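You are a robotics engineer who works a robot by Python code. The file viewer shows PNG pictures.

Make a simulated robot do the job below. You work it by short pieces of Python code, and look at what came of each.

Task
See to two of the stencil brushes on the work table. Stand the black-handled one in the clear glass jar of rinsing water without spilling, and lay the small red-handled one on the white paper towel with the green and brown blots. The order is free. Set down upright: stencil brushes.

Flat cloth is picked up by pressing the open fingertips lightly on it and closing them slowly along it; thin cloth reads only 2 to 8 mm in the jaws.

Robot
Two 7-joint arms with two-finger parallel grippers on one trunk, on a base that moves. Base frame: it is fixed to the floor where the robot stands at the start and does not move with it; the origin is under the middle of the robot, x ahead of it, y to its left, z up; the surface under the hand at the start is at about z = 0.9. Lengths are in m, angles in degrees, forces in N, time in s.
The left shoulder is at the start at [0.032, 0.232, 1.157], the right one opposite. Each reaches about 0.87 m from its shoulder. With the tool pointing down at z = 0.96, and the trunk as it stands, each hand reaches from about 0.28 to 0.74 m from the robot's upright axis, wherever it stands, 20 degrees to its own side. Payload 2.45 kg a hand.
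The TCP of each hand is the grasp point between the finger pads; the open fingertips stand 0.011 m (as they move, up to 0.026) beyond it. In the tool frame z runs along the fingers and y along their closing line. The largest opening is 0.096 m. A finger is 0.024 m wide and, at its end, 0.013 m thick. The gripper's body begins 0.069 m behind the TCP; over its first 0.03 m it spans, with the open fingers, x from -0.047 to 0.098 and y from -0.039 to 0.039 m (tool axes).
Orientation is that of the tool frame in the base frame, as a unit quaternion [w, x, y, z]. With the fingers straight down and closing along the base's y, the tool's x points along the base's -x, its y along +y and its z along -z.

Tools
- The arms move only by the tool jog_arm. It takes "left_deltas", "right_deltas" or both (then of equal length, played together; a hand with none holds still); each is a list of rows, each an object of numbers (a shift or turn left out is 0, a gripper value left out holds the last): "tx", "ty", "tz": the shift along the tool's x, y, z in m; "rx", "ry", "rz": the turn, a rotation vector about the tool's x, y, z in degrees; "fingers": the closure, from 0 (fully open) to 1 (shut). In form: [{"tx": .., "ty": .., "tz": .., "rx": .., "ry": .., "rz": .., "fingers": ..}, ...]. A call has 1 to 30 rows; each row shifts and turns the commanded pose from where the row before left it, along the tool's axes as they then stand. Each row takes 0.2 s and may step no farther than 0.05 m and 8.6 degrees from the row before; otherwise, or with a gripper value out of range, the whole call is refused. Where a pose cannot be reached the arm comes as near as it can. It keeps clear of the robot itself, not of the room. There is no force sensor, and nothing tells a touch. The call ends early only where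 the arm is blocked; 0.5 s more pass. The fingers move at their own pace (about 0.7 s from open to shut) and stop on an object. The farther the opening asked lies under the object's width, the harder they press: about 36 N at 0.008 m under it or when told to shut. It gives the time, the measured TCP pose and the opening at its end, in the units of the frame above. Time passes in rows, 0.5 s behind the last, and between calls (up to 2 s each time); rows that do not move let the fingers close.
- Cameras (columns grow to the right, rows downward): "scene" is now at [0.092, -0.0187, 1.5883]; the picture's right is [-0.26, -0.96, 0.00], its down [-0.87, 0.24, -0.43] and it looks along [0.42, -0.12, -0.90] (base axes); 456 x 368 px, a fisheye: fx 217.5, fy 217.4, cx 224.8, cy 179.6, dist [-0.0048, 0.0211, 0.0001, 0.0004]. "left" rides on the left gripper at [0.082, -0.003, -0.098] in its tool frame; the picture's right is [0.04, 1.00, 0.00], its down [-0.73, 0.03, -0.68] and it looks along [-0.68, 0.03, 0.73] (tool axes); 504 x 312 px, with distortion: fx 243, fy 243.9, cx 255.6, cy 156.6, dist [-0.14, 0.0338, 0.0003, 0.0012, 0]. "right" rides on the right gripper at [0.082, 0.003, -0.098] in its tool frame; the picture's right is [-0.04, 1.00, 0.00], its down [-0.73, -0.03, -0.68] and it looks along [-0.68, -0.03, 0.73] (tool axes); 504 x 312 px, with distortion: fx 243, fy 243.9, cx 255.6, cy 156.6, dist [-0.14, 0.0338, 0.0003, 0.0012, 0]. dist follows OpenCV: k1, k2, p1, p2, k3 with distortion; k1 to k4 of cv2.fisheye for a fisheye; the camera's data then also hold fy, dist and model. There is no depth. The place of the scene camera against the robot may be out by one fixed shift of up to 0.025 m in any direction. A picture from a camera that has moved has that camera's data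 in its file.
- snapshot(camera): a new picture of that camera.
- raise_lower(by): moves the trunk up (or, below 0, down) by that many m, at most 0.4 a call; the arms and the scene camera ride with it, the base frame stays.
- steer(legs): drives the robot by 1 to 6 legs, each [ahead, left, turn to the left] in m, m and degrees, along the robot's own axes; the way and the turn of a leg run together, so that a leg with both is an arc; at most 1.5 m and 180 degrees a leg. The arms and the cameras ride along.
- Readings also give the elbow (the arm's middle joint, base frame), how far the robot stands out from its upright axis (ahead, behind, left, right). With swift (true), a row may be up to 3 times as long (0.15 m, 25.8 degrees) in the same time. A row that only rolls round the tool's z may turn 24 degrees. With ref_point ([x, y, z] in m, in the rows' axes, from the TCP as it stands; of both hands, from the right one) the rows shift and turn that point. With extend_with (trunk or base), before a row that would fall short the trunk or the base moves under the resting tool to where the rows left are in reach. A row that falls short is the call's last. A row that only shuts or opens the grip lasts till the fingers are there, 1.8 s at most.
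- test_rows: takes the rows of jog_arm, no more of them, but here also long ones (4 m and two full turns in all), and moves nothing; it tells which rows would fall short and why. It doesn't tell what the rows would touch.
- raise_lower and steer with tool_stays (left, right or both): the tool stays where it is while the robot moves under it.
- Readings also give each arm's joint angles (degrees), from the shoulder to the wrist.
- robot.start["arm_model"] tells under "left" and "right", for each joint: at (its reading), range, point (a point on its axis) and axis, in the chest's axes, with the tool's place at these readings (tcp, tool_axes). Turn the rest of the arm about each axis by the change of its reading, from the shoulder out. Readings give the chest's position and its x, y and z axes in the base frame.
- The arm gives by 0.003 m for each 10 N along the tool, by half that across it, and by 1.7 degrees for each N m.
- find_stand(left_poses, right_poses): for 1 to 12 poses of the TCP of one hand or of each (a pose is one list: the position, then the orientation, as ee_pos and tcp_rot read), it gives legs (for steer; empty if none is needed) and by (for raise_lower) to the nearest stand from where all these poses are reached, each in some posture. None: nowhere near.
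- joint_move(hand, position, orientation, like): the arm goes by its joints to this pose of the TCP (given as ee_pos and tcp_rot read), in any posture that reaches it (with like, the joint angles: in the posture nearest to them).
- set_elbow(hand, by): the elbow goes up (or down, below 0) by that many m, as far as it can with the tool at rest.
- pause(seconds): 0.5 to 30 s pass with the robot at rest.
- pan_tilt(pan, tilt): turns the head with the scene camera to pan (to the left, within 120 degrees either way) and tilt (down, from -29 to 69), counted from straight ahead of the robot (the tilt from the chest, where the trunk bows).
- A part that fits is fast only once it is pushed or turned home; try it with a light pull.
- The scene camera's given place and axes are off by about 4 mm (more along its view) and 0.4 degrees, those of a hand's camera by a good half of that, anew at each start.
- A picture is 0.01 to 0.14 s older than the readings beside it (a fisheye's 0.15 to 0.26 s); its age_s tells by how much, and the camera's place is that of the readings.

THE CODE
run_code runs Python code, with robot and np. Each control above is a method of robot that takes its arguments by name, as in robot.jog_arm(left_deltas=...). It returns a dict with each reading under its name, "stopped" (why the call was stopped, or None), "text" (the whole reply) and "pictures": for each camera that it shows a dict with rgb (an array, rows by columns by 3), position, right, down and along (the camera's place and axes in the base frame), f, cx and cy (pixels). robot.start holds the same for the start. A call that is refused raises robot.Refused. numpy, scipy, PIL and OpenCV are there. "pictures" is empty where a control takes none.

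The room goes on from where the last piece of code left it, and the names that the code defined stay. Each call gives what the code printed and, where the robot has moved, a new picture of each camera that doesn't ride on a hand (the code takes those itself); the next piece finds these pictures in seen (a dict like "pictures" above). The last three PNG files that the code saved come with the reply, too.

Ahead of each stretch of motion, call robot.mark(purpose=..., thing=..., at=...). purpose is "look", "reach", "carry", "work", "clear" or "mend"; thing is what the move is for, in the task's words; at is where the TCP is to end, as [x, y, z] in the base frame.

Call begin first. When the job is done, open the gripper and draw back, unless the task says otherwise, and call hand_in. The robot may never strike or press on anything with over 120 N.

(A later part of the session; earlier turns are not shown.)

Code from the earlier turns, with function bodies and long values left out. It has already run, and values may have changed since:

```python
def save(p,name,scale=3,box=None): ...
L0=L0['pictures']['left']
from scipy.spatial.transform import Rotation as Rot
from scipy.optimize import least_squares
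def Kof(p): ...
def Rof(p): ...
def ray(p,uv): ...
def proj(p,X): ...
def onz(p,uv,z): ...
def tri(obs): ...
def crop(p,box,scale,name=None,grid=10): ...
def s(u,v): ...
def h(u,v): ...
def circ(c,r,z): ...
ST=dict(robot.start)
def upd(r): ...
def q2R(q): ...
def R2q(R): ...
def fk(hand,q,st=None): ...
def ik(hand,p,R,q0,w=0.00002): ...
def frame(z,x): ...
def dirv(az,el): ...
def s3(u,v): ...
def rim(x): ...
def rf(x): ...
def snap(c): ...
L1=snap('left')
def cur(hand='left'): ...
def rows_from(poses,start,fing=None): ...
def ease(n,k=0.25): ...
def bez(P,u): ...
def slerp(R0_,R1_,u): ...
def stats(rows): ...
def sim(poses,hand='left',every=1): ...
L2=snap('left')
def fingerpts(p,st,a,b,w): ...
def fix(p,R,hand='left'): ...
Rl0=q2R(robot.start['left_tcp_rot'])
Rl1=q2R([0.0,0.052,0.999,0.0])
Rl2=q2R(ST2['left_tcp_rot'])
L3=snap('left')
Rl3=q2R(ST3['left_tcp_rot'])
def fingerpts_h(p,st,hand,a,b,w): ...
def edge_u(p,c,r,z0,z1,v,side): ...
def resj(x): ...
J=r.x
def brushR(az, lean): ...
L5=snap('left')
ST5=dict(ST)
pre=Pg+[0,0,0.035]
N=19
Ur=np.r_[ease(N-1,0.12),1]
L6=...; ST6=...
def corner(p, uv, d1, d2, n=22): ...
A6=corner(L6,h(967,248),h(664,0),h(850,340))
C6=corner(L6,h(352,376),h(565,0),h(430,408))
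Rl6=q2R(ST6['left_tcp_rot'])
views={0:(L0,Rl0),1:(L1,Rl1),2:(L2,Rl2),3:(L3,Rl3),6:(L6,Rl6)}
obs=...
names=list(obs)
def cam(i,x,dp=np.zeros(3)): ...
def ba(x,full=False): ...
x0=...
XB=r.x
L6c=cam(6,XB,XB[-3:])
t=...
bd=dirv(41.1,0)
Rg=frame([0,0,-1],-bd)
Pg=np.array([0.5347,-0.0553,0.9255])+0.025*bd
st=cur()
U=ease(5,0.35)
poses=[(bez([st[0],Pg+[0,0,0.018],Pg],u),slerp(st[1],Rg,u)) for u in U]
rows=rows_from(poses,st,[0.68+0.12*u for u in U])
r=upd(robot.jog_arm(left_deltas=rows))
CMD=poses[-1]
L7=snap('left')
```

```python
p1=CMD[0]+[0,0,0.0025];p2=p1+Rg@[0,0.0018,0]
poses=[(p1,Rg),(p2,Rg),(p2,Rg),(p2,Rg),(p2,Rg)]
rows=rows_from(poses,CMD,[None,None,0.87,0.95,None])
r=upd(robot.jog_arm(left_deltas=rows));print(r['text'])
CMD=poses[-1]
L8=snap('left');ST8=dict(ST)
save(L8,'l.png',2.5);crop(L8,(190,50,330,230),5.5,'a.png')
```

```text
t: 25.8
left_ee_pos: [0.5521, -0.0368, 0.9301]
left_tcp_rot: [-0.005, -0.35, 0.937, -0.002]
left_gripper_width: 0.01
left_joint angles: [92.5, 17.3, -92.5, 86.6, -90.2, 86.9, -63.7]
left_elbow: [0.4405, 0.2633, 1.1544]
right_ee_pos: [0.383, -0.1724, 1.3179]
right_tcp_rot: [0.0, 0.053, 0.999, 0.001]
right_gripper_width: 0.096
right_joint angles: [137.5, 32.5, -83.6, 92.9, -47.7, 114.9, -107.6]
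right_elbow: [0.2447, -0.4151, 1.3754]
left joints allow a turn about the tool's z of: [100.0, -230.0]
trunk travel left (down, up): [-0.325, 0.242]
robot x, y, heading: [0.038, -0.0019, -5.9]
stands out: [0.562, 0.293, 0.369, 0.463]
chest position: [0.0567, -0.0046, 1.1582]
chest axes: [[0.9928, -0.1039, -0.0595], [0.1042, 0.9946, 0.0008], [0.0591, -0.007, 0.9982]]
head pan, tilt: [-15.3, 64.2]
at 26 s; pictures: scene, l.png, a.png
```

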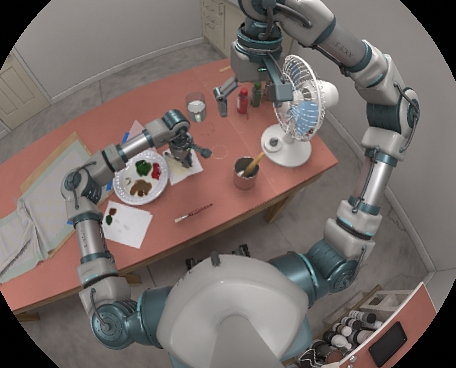

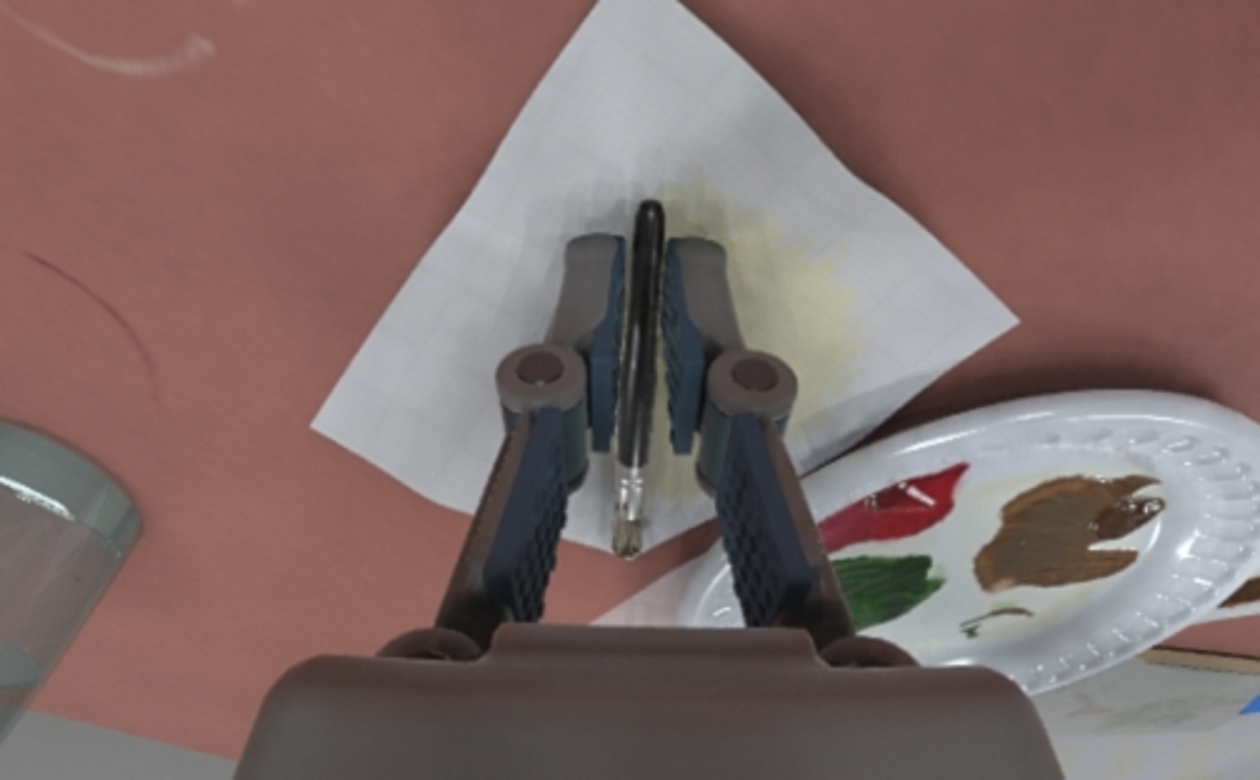

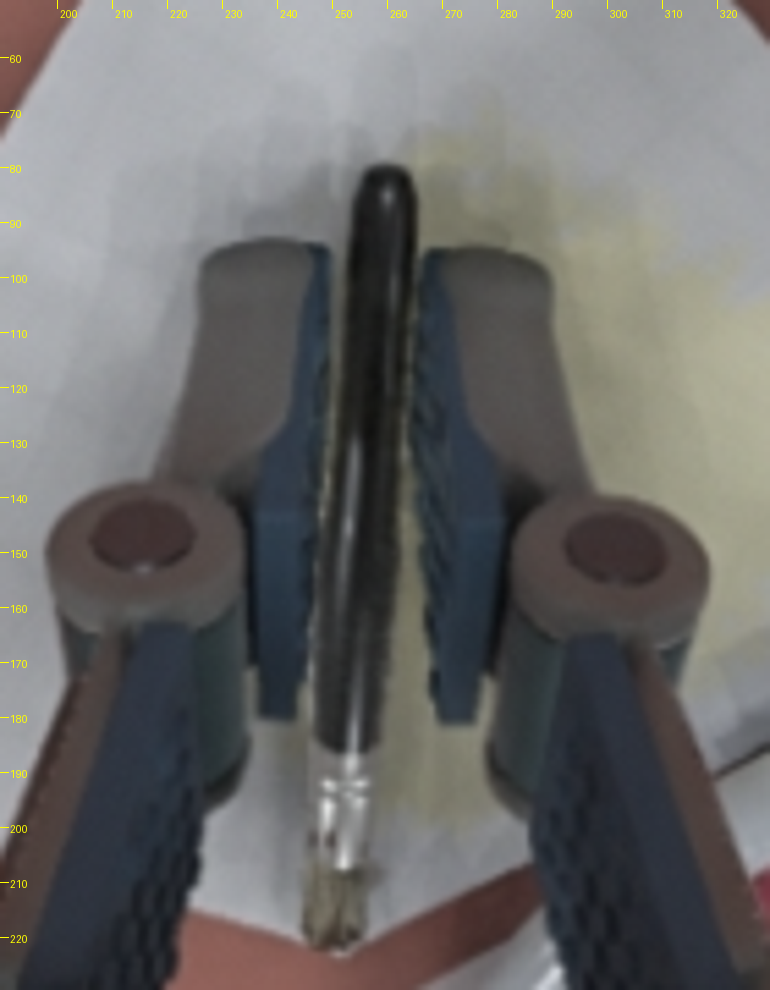

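```python
U=ease(4,0.4)
poses=[(CMD[0]+[0,0,0.025*u],Rg) for u in U]
rows=rows_from(poses,CMD)
robot.mark(purpose='carry',thing='black-handled stencil brush',at=[0.77,-0.147,1.025])
r=upd(robot.jog_arm(left_deltas=rows));print(r['text'])
CMD=poses[-1]
L9=snap('left');R9=snap('right');ST9=dict(ST)
save(L9,'l.png',2.5);crop(L9,(190,50,330,230),5.5,'a.png');crop(R9,(270,10,400,140),7,'r.png')
```

```text
t: 27.1
left_ee_pos: [0.5515, -0.038, 0.9539]
left_tcp_rot: [-0.005, -0.35, 0.937, -0.002]
left_gripper_width: 0.01
left_joint angles: [94.5, 17.4, -91.1, 86.8, -88.4, 88.9, -63.6]
left_elbow: [0.4343, 0.2644, 1.1637]
right_ee_pos: [0.3829, -0.1724, 1.3179]
right_tcp_rot: [0.0, 0.053, 0.999, 0.001]
right_gripper_width: 0.096
right_joint angles: [137.5, 32.5, -83.6, 92.9, -47.7, 114.9, -107.6]
right_elbow: [0.2446, -0.4195, 1.375]
left joints allow a turn about the tool's z of: [100.0, -230.0]
trunk travel left (down, up): [-0.325, 0.242]
robot x, y, heading: [0.038, -0.0019, -5.9]
stands out: [0.562, 0.293, 0.369, 0.463]
chest position: [0.0567, -0.0046, 1.1582]
chest axes: [[0.9928, -0.1039, -0.0595], [0.1042, 0.9946, 0.0008], [0.0591, -0.007, 0.9982]]
head pan, tilt: [-15.3, 64.2]
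at 27 s; pictures: scene, l.png, a.png, r.png
```

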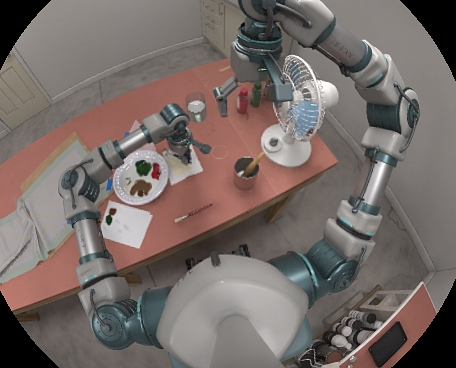

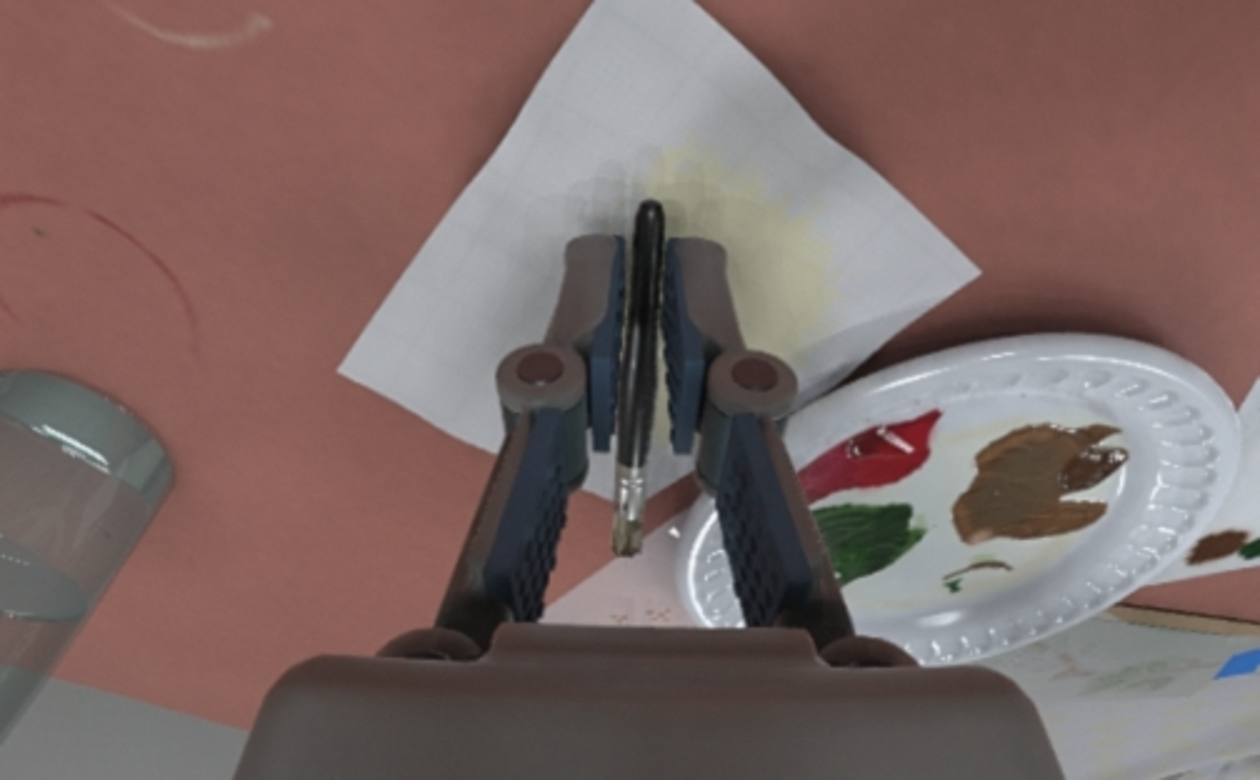

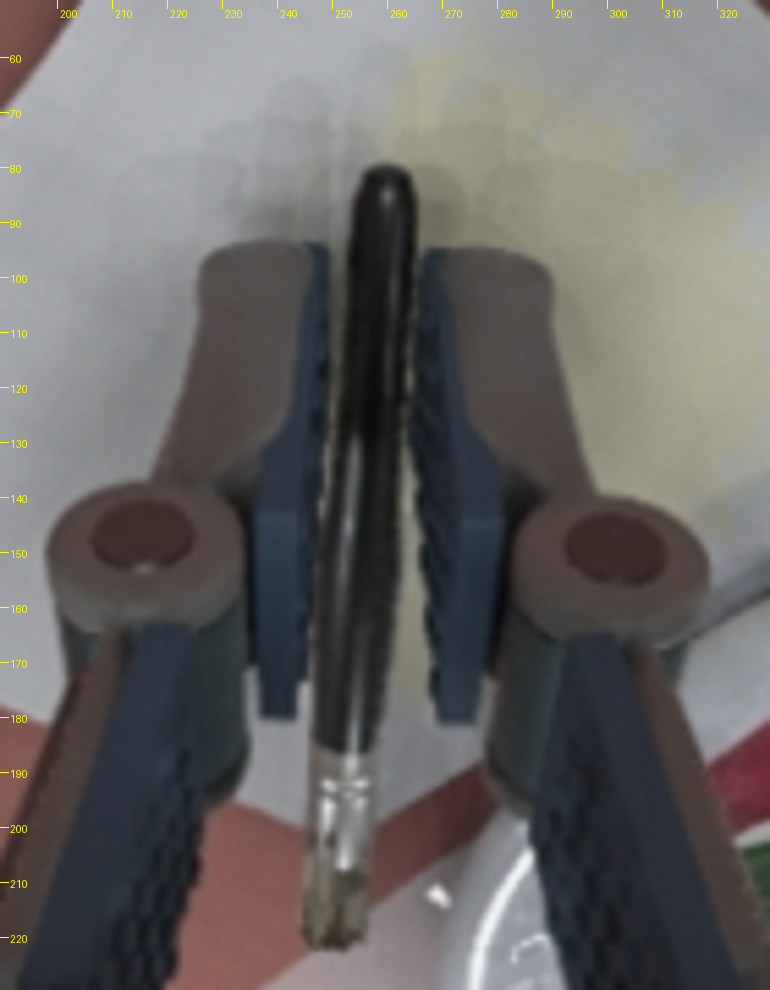

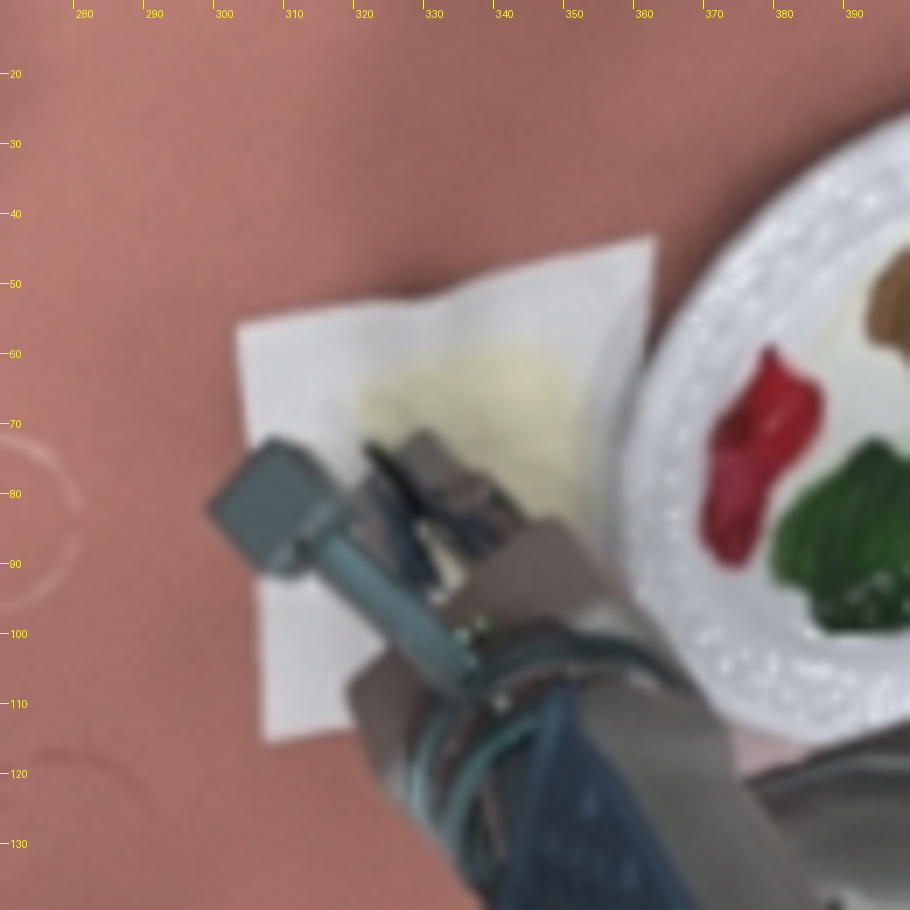

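```python
def calL(p,st):
    R=q2R(st['left_tcp_rot']);q=dict(p);dR=R@Rot.from_rotvec(np.radians(XB[3:6])).as_matrix()@R.T
    q['position']=p['position']+R@XB[:3]
    for k in('right','down','along'):q[k]=dR@p[k]
    return q
L9c=calL(L9,ST9);P9,R9_=cur();R9f=fix(R9,q2R(ST9['right_tcp_rot']),'right')
X,e=tri([(L9c,(259.7,81)),(R9f,(322,73))]);print(R9_.T@(X-P9),e)
def intool(p,P,R,uv,z):
    o=R.T@(p['position']-P);d=R.T@ray(p,uv);return o+d*(z-o[2])/d[2]
for z in(0.016,0.019,0.022):
    t=intool(L9c,P9,R9_,(259.7,79.5),z);f=intool(L9c,P9,R9_,(252.7,186),z);b=intool(L9c,P9,R9_,(250.5,219),z);print(z,t,f,b,np.linalg.norm(f-t),np.linalg.norm(b-t))
print('towel corners now',onz(R9f,(363,43),0.9),onz(R9f,(303,56),0.9),onz(R9f,(307,115.5),0.9))
crop(L6,(0,125,100,305),5,'a.png')
L6c=calL(L6,ST6)
from PIL import ImageDraw
def overlay(p,curves,box,scale,name):
    im=crop(p,box,scale);d=ImageDraw.Draw(im)
    for c in curves:
        for u,v in proj(p,c):
            x=(u-box[0]+.5)*scale;y=(v-box[1]+.5)*scale;d.ellipse([x-1,y-1,x+1,y+1],fill='cyan')
    im.save(name)
overlay(L6c,[circ(J[:2],J[2],z)[::6] for z in(0.9,0.93,0.96,J[3])],(0,125,100,305),5,'a.png')
overlay(calL(L5,ST5),[circ(J[:2],J[2],z)[::6] for z in(0.9,0.96,J[3])],(200,90,320,220),7,'b.png')
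```

```text
[0.0211 0.0029 0.0291] [array([-0.2, -1.3]), array([0.3, 0.2])]
0.016 [0.0273 0.0025 0.016 ] [-0.0522  0.0018  0.016 ] [-0.0945  0.0014  0.016 ] 0.07952925538269322 0.12176079973313651
0.019 [0.0259 0.0026 0.019 ] [-0.0558  0.0019  0.019 ] [-0.0992  0.0015  0.019 ] 0.08167047983490443 0.12503905501736898
0.022 [0.0245 0.0027 0.022 ] [-0.0593  0.002   0.022 ] [-0.1038  0.0016  0.022 ] 0.08381170428711565 0.1283173103016014
towel corners now [0.4863 0.0415 0.9   ] [ 0.5006 -0.0863  0.9   ] [ 0.654  -0.0799  0.9   ]
at 27 s; pictures: a.png, b.png
```

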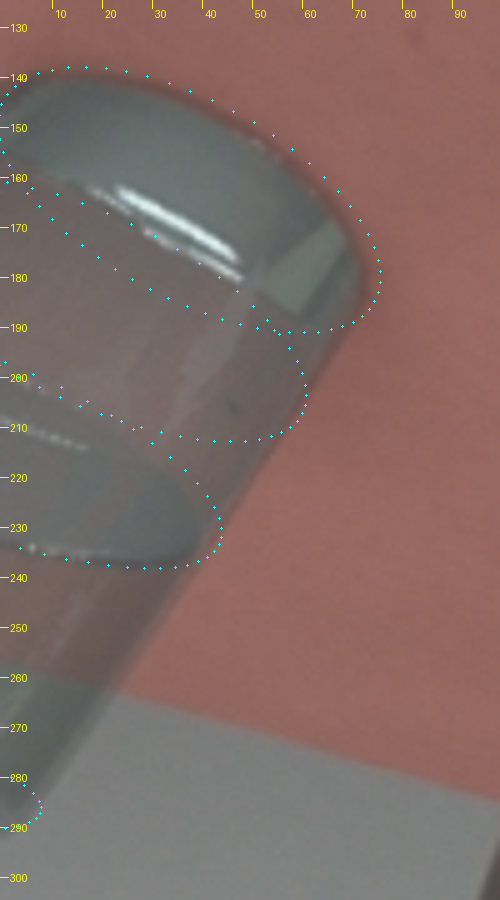

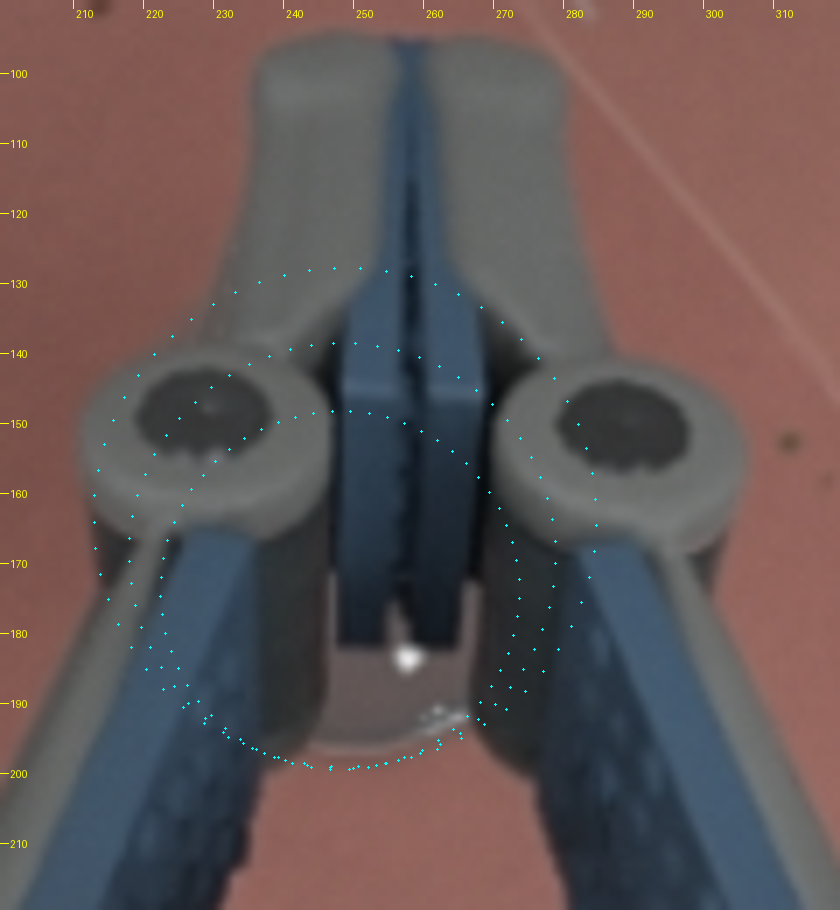

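```python
JC=np.array([0.770,-0.146]);ZR=1.0075
TAIL=np.array([0.0235,0.001,0.021]);TIP=np.array([-0.104,0.001,0.021])
AZ=-45
Rj=brushR(AZ,8);print(Rj)
tip_end=np.r_[JC,0.919]+0.009*dirv(AZ,0)
Pj=tip_end-Rj@TIP;print('Pj',Pj,'tail',Pj+Rj@TAIL,'lower corner',Pj+Rj@[-0.012,0,0.026])
tip_hi=np.r_[JC,ZR+0.022]+0.006*dirv(AZ,0);Phi=tip_hi-Rj@TIP;print(Phi)
print(np.degrees(Rot.from_matrix(CMD[1].T@Rj).as_rotvec()))
p0=CMD[0];N=22
U=ease(N,0.2);Ur=np.r_[0,ease(N-1,0.2)]
poses=[(bez([p0,p0+[0,0,0.12],[0.66,-0.09,1.145],Phi],u),slerp(CMD[1],Rj,w)) for u,w in zip(U,Ur)]
rows=rows_from(poses,CMD);print(stats(rows))
for p,R in poses[::2]+[poses[-1]]: print(p.round(3),'tip',(p+R@TIP).round(3),'cam',(p+R@[0.11,0,-0.1]).round(3))
sim(poses+[(Pj,Rj)],every=4)
t=robot.test_rows(left_deltas=rows+rows_from([(Pj,Rj)],poses[-1]))['text'];print(t)
if t.startswith('every row') and stats(rows)[1]<8.6:
    robot.mark(purpose='carry',thing='black-handled stencil brush',at=[float(x) for x in Pj])
    r=upd(robot.jog_arm(left_deltas=rows));print(r['text'])
    CMD=poses[-1]
    L10=snap('left');R10=snap('right');S10=snap('scene');ST10=dict(ST)
    overlay(calL(L10,ST10),[circ(JC,0.039,z)[::6] for z in(0.9,ZR)],(150,50,370,290),4,'l.png')
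    crop(R10,(240,125,360,260),7,'r.png');crop(S10,(150,45,230,135),10,'a.png')
```

```text
[[ 0.0984 -0.7071  0.7002]
 [-0.0984 -0.7071 -0.7002]
 [ 0.9903  0.     -0.1392]]
Pj [ 0.7726 -0.1472  1.0249] tail [ 0.7889 -0.1649  1.0453] lower corner [ 0.7896 -0.1642  1.0094]
[ 0.7705 -0.1451  1.1354]
[ 65.994   61.6481 -75.9174]
(np.float64(0.01917723171448942), np.float64(6.5509448762644515))
[ 0.552 -0.038  0.958] tip [0.63  0.032 0.937] cam [ 0.47  -0.11   1.058]
[ 0.554 -0.038  0.98 ] tip [0.628 0.033 0.954] cam [ 0.476 -0.108  1.085]
[ 0.562 -0.042  1.013] tip [0.626 0.033 0.976] cam [ 0.493 -0.105  1.129]
[ 0.577 -0.049  1.044] tip [0.629 0.027 0.993] cam [ 0.516 -0.1    1.17 ]
[ 0.596 -0.059  1.07 ] tip [0.637 0.014 1.006] cam [ 0.543 -0.096  1.204]
[ 0.62  -0.071  1.093] tip [ 0.65  -0.004  1.016] cam [ 0.572 -0.091  1.232]
[ 0.648 -0.084  1.111] tip [ 0.669 -0.029  1.023] cam [ 0.602 -0.087  1.252]
[ 0.678 -0.099  1.124] tip [ 0.691 -0.058  1.028] cam [ 0.633 -0.084  1.265]
[ 0.711 -0.116  1.133] tip [ 0.719 -0.09   1.03 ] cam [ 0.663 -0.083  1.269]
[ 0.745 -0.132  1.136] tip [ 0.749 -0.124  1.031] cam [ 0.691 -0.084  1.266]
[ 0.766 -0.143  1.136] tip [ 0.77  -0.146  1.03 ] cam [ 0.708 -0.085  1.26 ]
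[ 0.77  -0.145  1.135] tip [ 0.774 -0.15   1.03 ] cam [ 0.711 -0.086  1.258]
0 [ 0.552 -0.038  0.958] [ 95.  17. -91.  86. -88.  89. -64.] 0.0 elb [0.44 0.26 1.17] wr [ 0.55 -0.04  1.16]
4 [ 0.562 -0.042  1.013] [ 96.  22. -84.  88. -85.  84. -56.] 0.0 elb [0.43 0.29 1.18] wr [0.56 0.   1.22]
8 [ 0.596 -0.059  1.07 ] [ 94.  27. -77.  89. -84.  72. -43.] 0.0 elb [0.43 0.32 1.17] wr [0.57 0.05 1.25]
12 [ 0.648 -0.084  1.111] [ 91.  28. -72.  87. -89.  55. -28.] 0.0 elb [0.43 0.33 1.15] wr [0.59 0.07 1.24]
16 [ 0.711 -0.116  1.133] [  86.   23.  -70.   81. -106.   37.   -5.] 0.0 elb [0.43 0.3  1.13] wr [0.61 0.05 1.21]
20 [ 0.766 -0.143  1.136] [  78.   13.  -61.   71. -135.   29.   20.] 0.0 elb [0.43 0.24 1.08] wr [0.62 0.   1.17]
22 [ 0.773 -0.147  1.025] [  67.   11.  -60.   66. -145.   19.   20.] 0.0 elb [0.41 0.23 1.02] wr [ 0.63 -0.    1.05]
every row is in reach
t: 32.1
left_ee_pos: [0.7701, -0.1427, 1.1369]
left_tcp_rot: [0.252, 0.698, -0.288, 0.606]
left_gripper_width: 0.01
left_joint angles: [78.6, 13.7, -62.9, 71.8, -139.0, 27.6, 26.4]
left_elbow: [0.428, 0.2472, 1.0867]
right_ee_pos: [0.3828, -0.1723, 1.3179]
right_tcp_rot: [0.0, 0.053, 0.999, 0.0]
right_gripper_width: 0.096
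right_joint angles: [137.6, 32.5, -83.6, 92.8, -47.7, 115.0, -107.6]
right_elbow: [0.2418, -0.4134, 1.3763]
left joints allow a turn about the tool's z of: [260.0, -200.0]
trunk travel left (down, up): [-0.325, 0.242]
robot x, y, heading: [0.038, -0.0019, -5.9]
stands out: [0.773, 0.293, 0.367, 0.463]
chest position: [0.0571, -0.0031, 1.1576]
chest axes: [[0.9928, -0.1039, -0.0601], [0.1042, 0.9946, 0.0008], [0.0597, -0.007, 0.9982]]
head pan, tilt: [-15.3, 64.2]
at 32 s; pictures: scene, l.png, r.png, a.png
```

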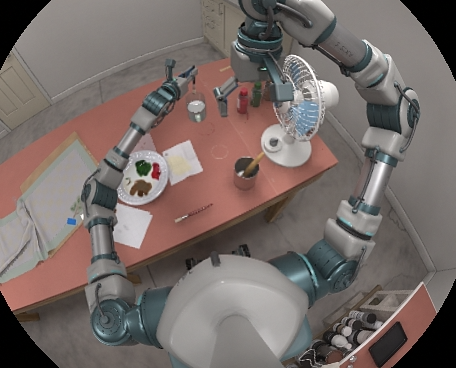

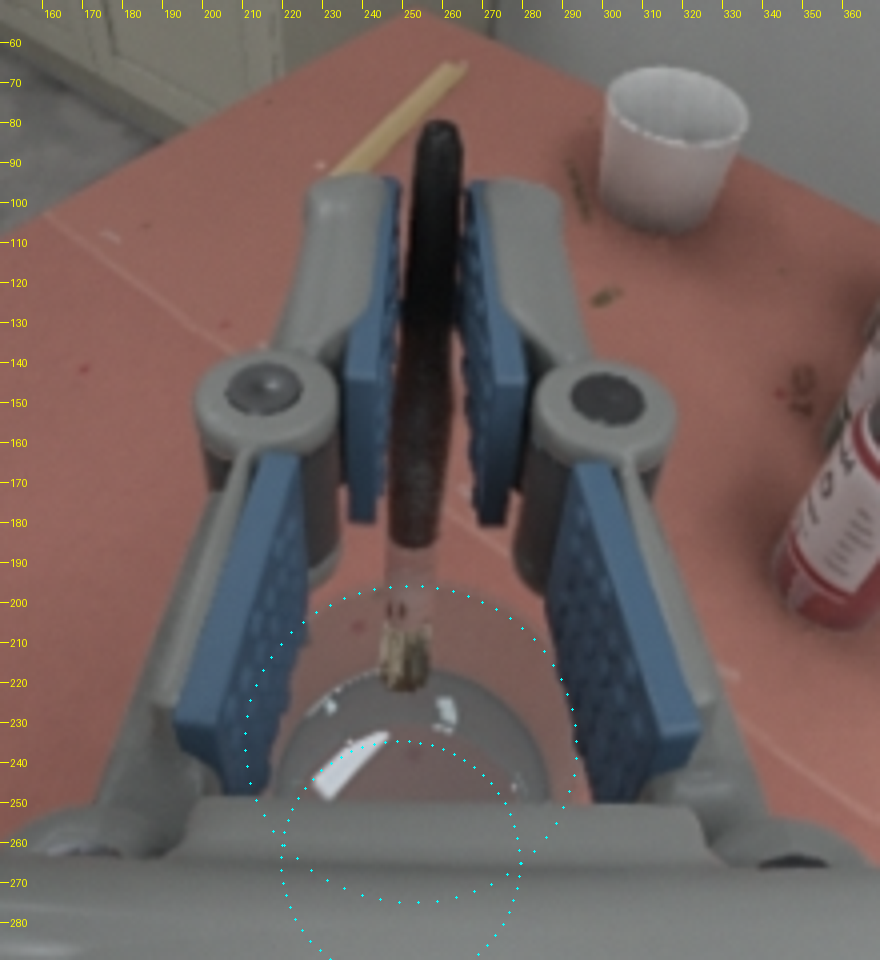

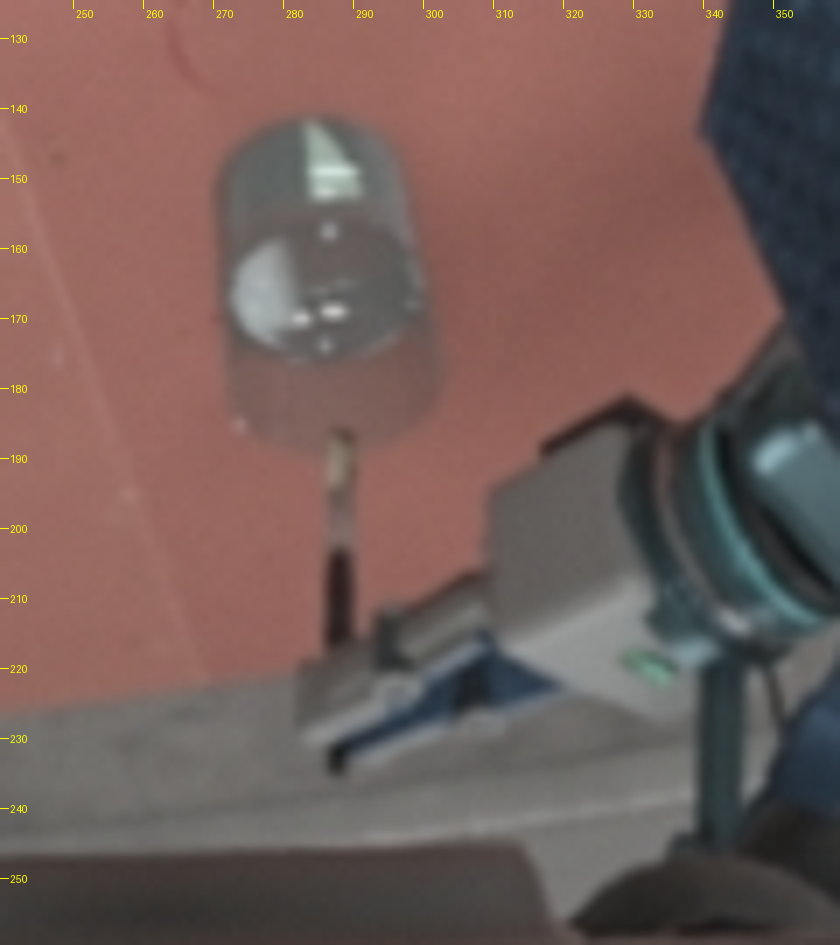

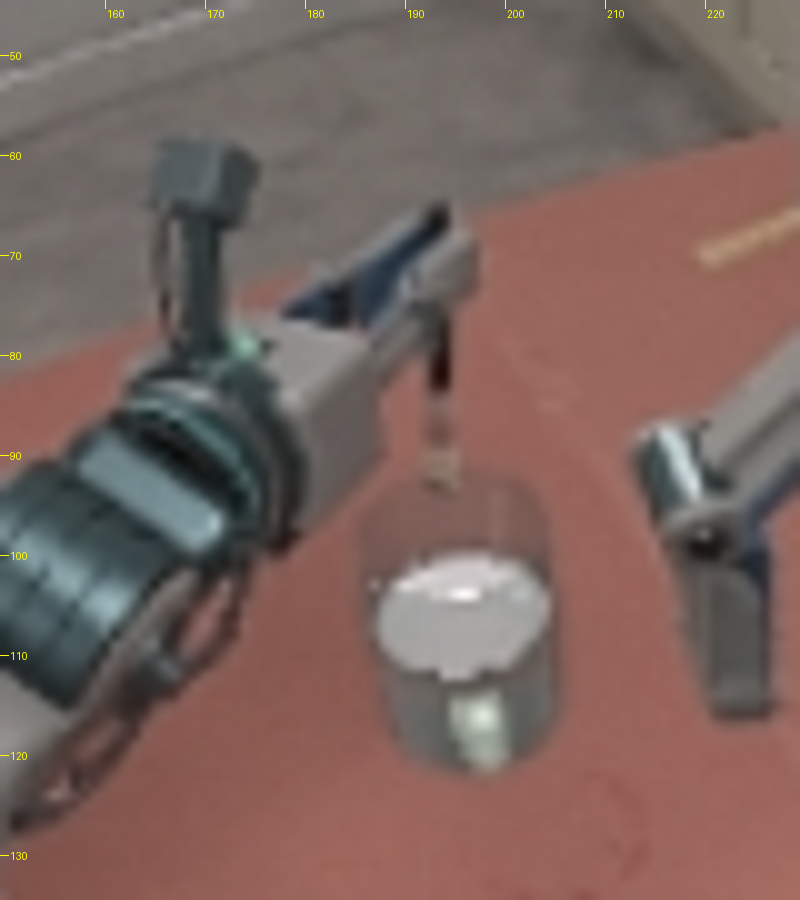

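```python
st=cur();Pj2=Pj+[0,0,0.001]
U=ease(10,0.3)
poses=[((1-u)*st[0]+u*Pj2,slerp(st[1],Rj,u)) for u in U]
rows=rows_from(poses,st);print(stats(rows));sim(poses,every=3)
robot.mark(purpose='carry',thing='black-handled stencil brush',at=[float(x) for x in Pj2])
r=upd(robot.jog_arm(left_deltas=rows));print(r['text'])
CMD=poses[-1]
L11=snap('left');R11=snap('right');S11=snap('scene');ST11=dict(ST)
overlay(calL(L11,ST11),[circ(JC,0.039,z)[::6] for z in(0.9,ZR)],(150,50,370,290),4,'l.png')
crop(R11,(250,125,350,220),9,'r.png');crop(S11,(150,55,230,135),10,'a.png')
```

```text
(np.float64(0.014064340577513816), np.float64(0.02002043510281276))
0 [ 0.77  -0.143  1.132] [  78.   13.  -63.   71. -139.   27.   26.] 0.0 elb [0.43 0.24 1.08] wr [0.63 0.   1.16]
3 [ 0.771 -0.144  1.095] [  75.   13.  -63.   70. -142.   24.   26.] 0.0 elb [0.43 0.24 1.06] wr [0.63 0.   1.12]
6 [ 0.772 -0.146  1.053] [  71.   12.  -63.   68. -145.   20.   26.] 0.0 elb [0.42 0.24 1.04] wr [ 0.63 -0.    1.08]
9 [ 0.773 -0.147  1.026] [  68.   11.  -63.   66. -147.   18.   26.] 0.0 elb [0.42 0.23 1.03] wr [ 0.63 -0.    1.05]
t: 34.9
left_ee_pos: [0.7727, -0.1488, 1.0246]
left_tcp_rot: [0.253, 0.698, -0.288, 0.605]
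left_gripper_width: 0.01
left_joint angles: [67.9, 11.3, -62.2, 67.2, -147.7, 18.7, 25.8]
left_elbow: [0.412, 0.2342, 1.0213]
right_ee_pos: [0.3829, -0.1725, 1.3179]
right_tcp_rot: [0.0, 0.053, 0.999, 0.001]
right_gripper_width: 0.096
right_joint angles: [137.7, 32.4, -83.5, 92.6, -47.6, 115.2, -107.6]
right_elbow: [0.2466, -0.4171, 1.3732]
left joints allow a turn about the tool's z of: [230.0, -170.0]
trunk travel left (down, up): [-0.325, 0.242]
robot x, y, heading: [0.038, -0.0019, -5.9]
stands out: [0.776, 0.293, 0.354, 0.462]
chest position: [0.0573, -0.0044, 1.157]
chest axes: [[0.9927, -0.1039, -0.0612], [0.1042, 0.9946, 0.0009], [0.0607, -0.0072, 0.9981]]
head pan, tilt: [-15.3, 64.2]
at 35 s; pictures: scene, l.png, r.png, a.png
```

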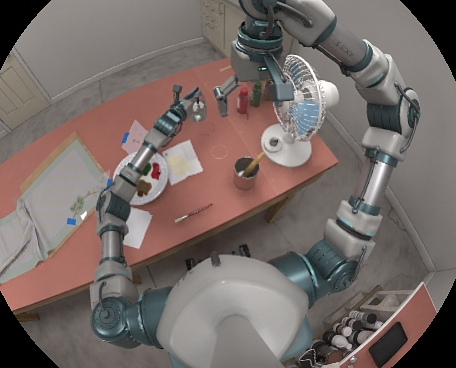

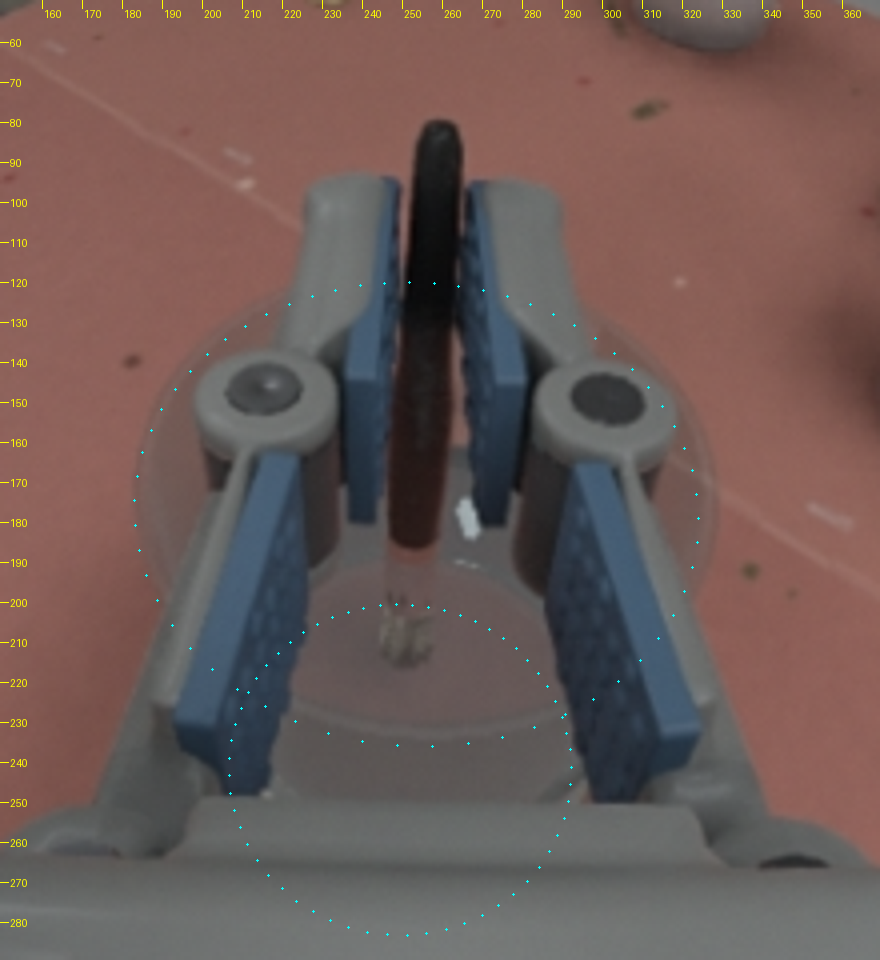

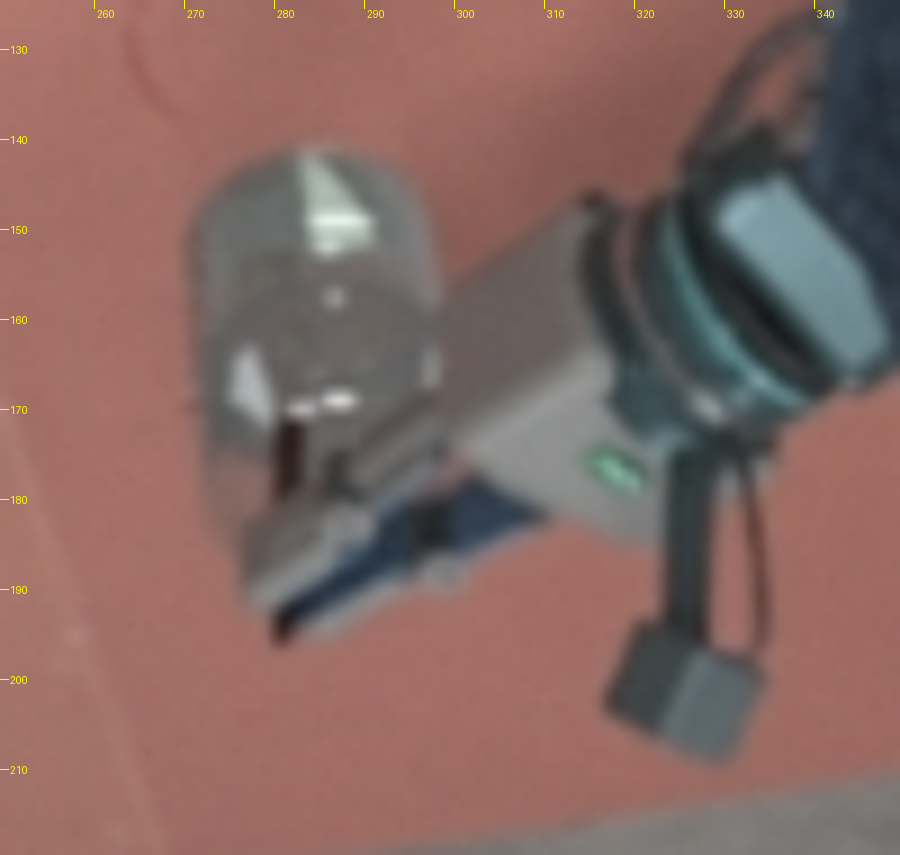

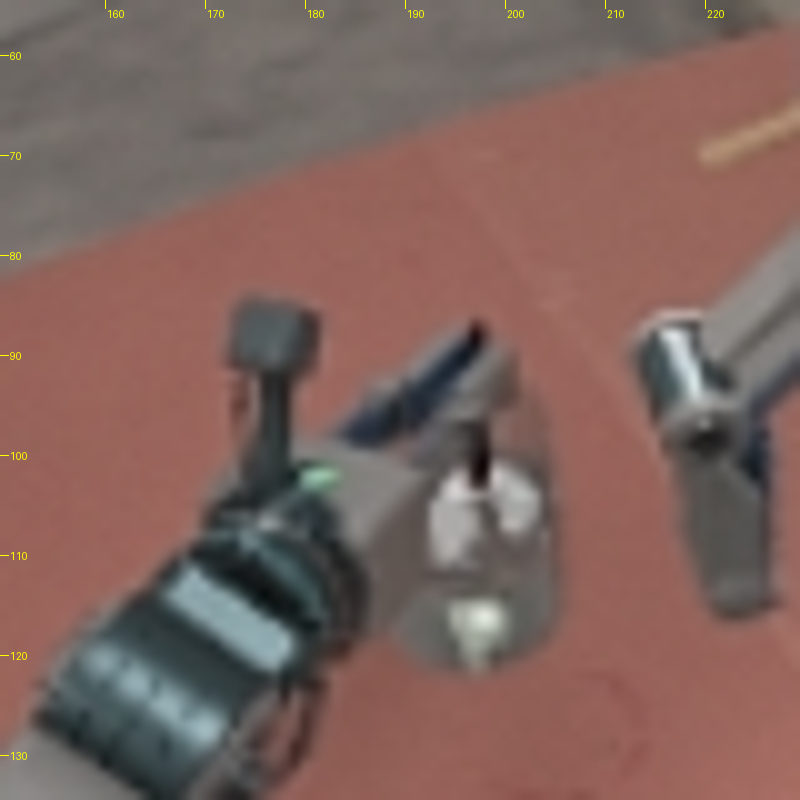

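```python
robot.mark(purpose='clear',thing='black-handled stencil brush',at=[float(x) for x in Pj2])
r=upd(robot.jog_arm(left_deltas=[{'fingers':0.85},{'fingers':0.8},{'fingers':0.74}]));print(r['text'])
L12=snap('left');R12=snap('right');S12=snap('scene');ST12=dict(ST)
crop(L12,(150,50,370,290),4,'l.png')
crop(R12,(250,125,350,220),9,'r.png')
```

```text
t: 36.3
left_ee_pos: [0.7723, -0.1482, 1.0263]
left_tcp_rot: [0.251, 0.699, -0.288, 0.605]
left_gripper_width: 0.0251
left_joint angles: [68.1, 11.4, -62.3, 67.4, -147.5, 19.0, 25.8]
left_elbow: [0.4128, 0.2361, 1.0239]
right_ee_pos: [0.3829, -0.1725, 1.3179]
right_tcp_rot: [0.0, 0.053, 0.999, 0.001]
right_gripper_width: 0.096
right_joint angles: [137.7, 32.4, -83.5, 92.6, -47.6, 115.2, -107.6]
right_elbow: [0.2466, -0.4171, 1.3732]
left joints allow a turn about the tool's z of: [230.0, -170.0]
trunk travel left (down, up): [-0.325, 0.242]
robot x, y, heading: [0.038, -0.0019, -5.9]
stands out: [0.781, 0.293, 0.354, 0.462]
chest position: [0.0573, -0.0044, 1.157]
chest axes: [[0.9927, -0.1039, -0.0611], [0.1042, 0.9946, 0.0009], [0.0607, -0.0072, 0.9981]]
head pan, tilt: [-15.3, 64.2]
at 36 s; pictures: scene, l.png, r.png
```

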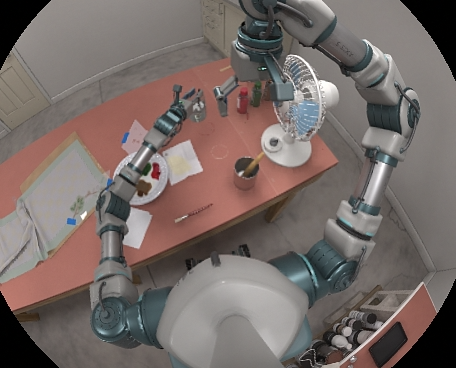

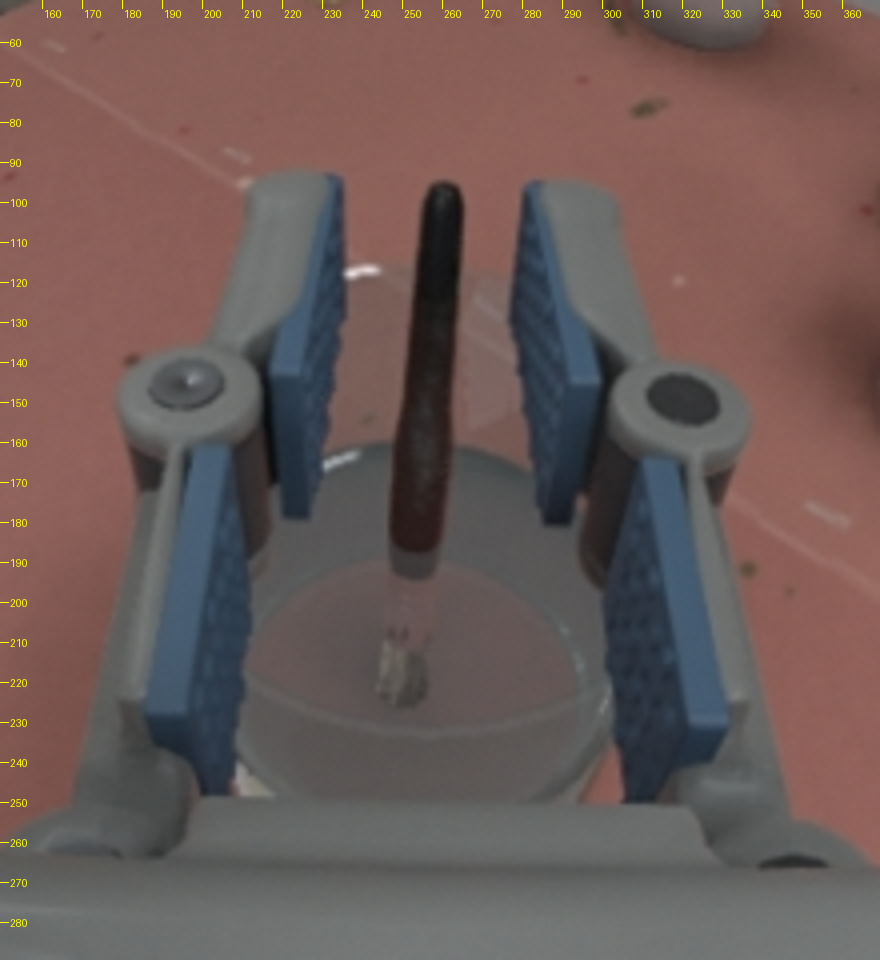

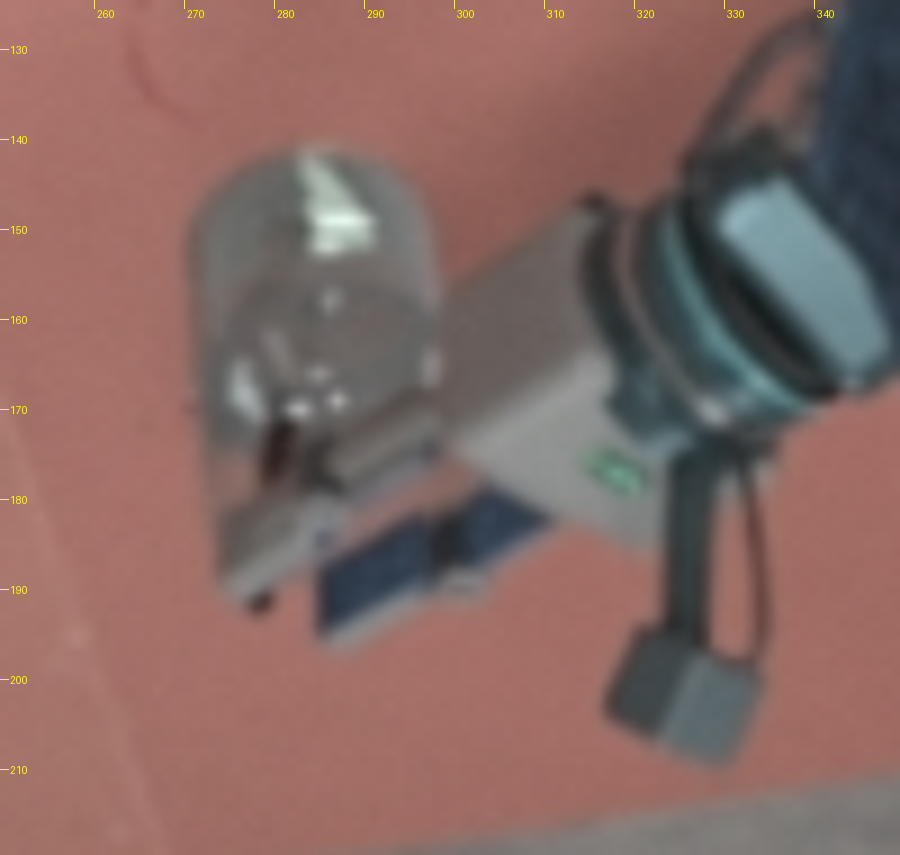

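```python
L0c=calL(L0,robot.start)
rt=onz(L0c,(113.2,28),0.905);rf_=onz(L0c,(161,21.8),0.905);rb=onz(L0c,(190.3,18.8),0.905);print(rt,rf_,rb,np.linalg.norm(rb-rt))
rd=(rb-rt)/np.linalg.norm(rb-rt);print(np.degrees(np.arctan2(rd[1],rd[0])))
Rr=frame([0,0,-1],-rd)
Pr=rt+0.068*rd;Pr[2]=0.9275
pre=Pr+[0,0,0.035]
st=cur();p0=st[0];back=-dirv(AZ,0)
N=22
U=ease(N,0.22);Ur=np.r_[0,0,0,ease(N-4,0.2),1]
poses=[(bez([p0,p0+0.09*back+[0,0,0.07],[0.52,-0.02,1.09],pre+[0.01,0,0.07],pre],u),slerp(st[1],Rr,w)) for u,w in zip(U,Ur)]
fing=[0.74]*6+[max(0.68,0.74-0.02*(i+1)) for i in range(N-6)]
rows=rows_from(poses,st,fing);print(stats(rows))
for p,R in poses[:6]+poses[6::3]: print(p.round(3),'lowcorner',(p+R@[-0.012,0,0.026]).round(3),'cam',(p+R@[0.11,0,-0.1]).round(3))
sim(poses,every=3)
t=robot.test_rows(left_deltas=rows)['text'];print(t)
```

```text
[ 0.368  -0.0718  0.905 ] [0.3599 0.0175 0.905 ] [0.3555 0.0689 0.905 ] 0.14128589155398397
95.08740007972551
(np.float64(0.03155478503612093), np.float64(5.81446931717397))
[ 0.769 -0.145  1.03 ] lowcorner [ 0.786 -0.162  1.014] cam [ 0.71  -0.086  1.153]
[ 0.761 -0.138  1.036] lowcorner [ 0.778 -0.155  1.021] cam [ 0.703 -0.079  1.16 ]
[ 0.749 -0.129  1.045] lowcorner [ 0.766 -0.146  1.029] cam [ 0.691 -0.07   1.168]
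[ 0.731 -0.117  1.054] lowcorner [ 0.748 -0.134  1.038] cam [ 0.675 -0.061  1.179]
[ 0.708 -0.104  1.062] lowcorner [ 0.724 -0.121  1.045] cam [ 0.655 -0.053  1.191]
[ 0.682 -0.092  1.068] lowcorner [ 0.697 -0.107  1.049] cam [ 0.635 -0.048  1.202]
[ 0.654 -0.079  1.071] lowcorner [ 0.668 -0.094  1.05 ] cam [ 0.614 -0.046  1.211]
[ 0.566 -0.048  1.07 ] lowcorner [ 0.575 -0.058  1.044] cam [ 0.545 -0.048  1.217]
[ 0.48  -0.025  1.052] lowcorner [ 0.485 -0.028  1.024] cam [ 0.475 -0.061  1.196]
[ 0.41  -0.01   1.021] lowcorner [ 0.412 -0.007  0.993] cam [ 0.415 -0.082  1.151]
[ 0.369 -0.005  0.983] lowcorner [0.369 0.005 0.956] cam [ 0.379 -0.106  1.091]
[ 0.362 -0.004  0.962] lowcorner [0.361 0.008 0.936] cam [ 0.372 -0.114  1.062]
0 [ 0.769 -0.145  1.03 ] [  68.   12.  -62.   68. -147.   19.   26.] 0.0 elb [0.41 0.24 1.02] wr [ 0.62 -0.    1.06]
3 [ 0.731 -0.117  1.054] [  66.   19.  -60.   83. -149.   29.   29.] 0.0 elb [0.41 0.28 1.02] wr [0.59 0.03 1.09]
6 [ 0.654 -0.079  1.071] [  72.   31.  -64.  103. -134.   45.   25.] 0.0 elb [0.4  0.34 1.06] wr [0.53 0.07 1.15]
9 [ 0.566 -0.048  1.07 ] [  79.   37.  -66.  116. -119.   62.   22.] 0.0 elb [0.4  0.38 1.1 ] wr [0.47 0.08 1.2 ]
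12 [ 0.48  -0.025  1.052] [  85.   38.  -69.  126. -107.   77.   23.] 0.0 elb [0.4  0.38 1.12] wr [0.41 0.08 1.22]
15 [ 0.41  -0.01   1.021] [ 88.  33. -73. 130. -97.  88.  25.] 0.0 elb [0.41 0.36 1.14] wr [0.38 0.05 1.22]
18 [ 0.369 -0.005  0.983] [ 88.  26. -79. 129. -91.  96.  24.] 0.0 elb [0.43 0.32 1.14] wr [0.36 0.01 1.19]
21 [ 0.362 -0.004  0.962] [ 87.  24. -82. 127. -91.  98.  23.] 0.0 elb [0.43 0.3  1.13] wr [ 0.36 -0.    1.17]
every row is in reach
at 36 s; pictures: scene
```

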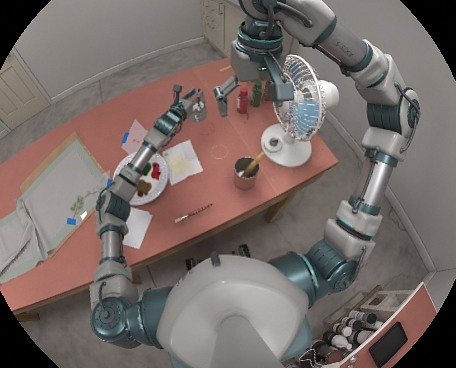

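```python
robot.mark(purpose='reach',thing='small red-handled stencil brush',at=[float(x) for x in Pr])
r=upd(robot.jog_arm(left_deltas=rows));print(r['text'])
CMD=poses[-1]
L13=snap('left');R13=snap('right');S13=snap('scene');ST13=dict(ST)
save(L13,'l.png',2.5);crop(L13,(190,0,330,170),6,'a.png');crop(R13,(250,125,350,220),9,'r.png')
```

```text
t: 41.6
left_ee_pos: [0.3621, -0.0056, 0.9594]
left_tcp_rot: [0.0, 0.737, -0.675, 0.002]
left_gripper_width: 0.0305
left_joint angles: [88.7, 24.2, -83.5, 127.3, -91.0, 96.1, 23.8]
left_elbow: [0.431, 0.3038, 1.1314]
right_ee_pos: [0.3829, -0.1721, 1.3179]
right_tcp_rot: [0.0, 0.053, 0.999, 0.0]
right_gripper_width: 0.096
right_joint angles: [137.6, 32.3, -83.6, 92.5, -47.7, 115.2, -107.7]
right_elbow: [0.2466, -0.4171, 1.3732]
left joints allow a turn about the tool's z of: [190.0, -150.0]
trunk travel left (down, up): [-0.325, 0.242]
robot x, y, heading: [0.038, -0.0019, -5.9]
stands out: [0.421, 0.293, 0.408, 0.462]
chest position: [0.0545, -0.0036, 1.1568]
chest axes: [[0.9927, -0.104, -0.0604], [0.1042, 0.9946, 0.0005], [0.06, -0.0068, 0.9982]]
head pan, tilt: [-15.3, 64.2]
at 42 s; pictures: scene, l.png, a.png, r.png
```

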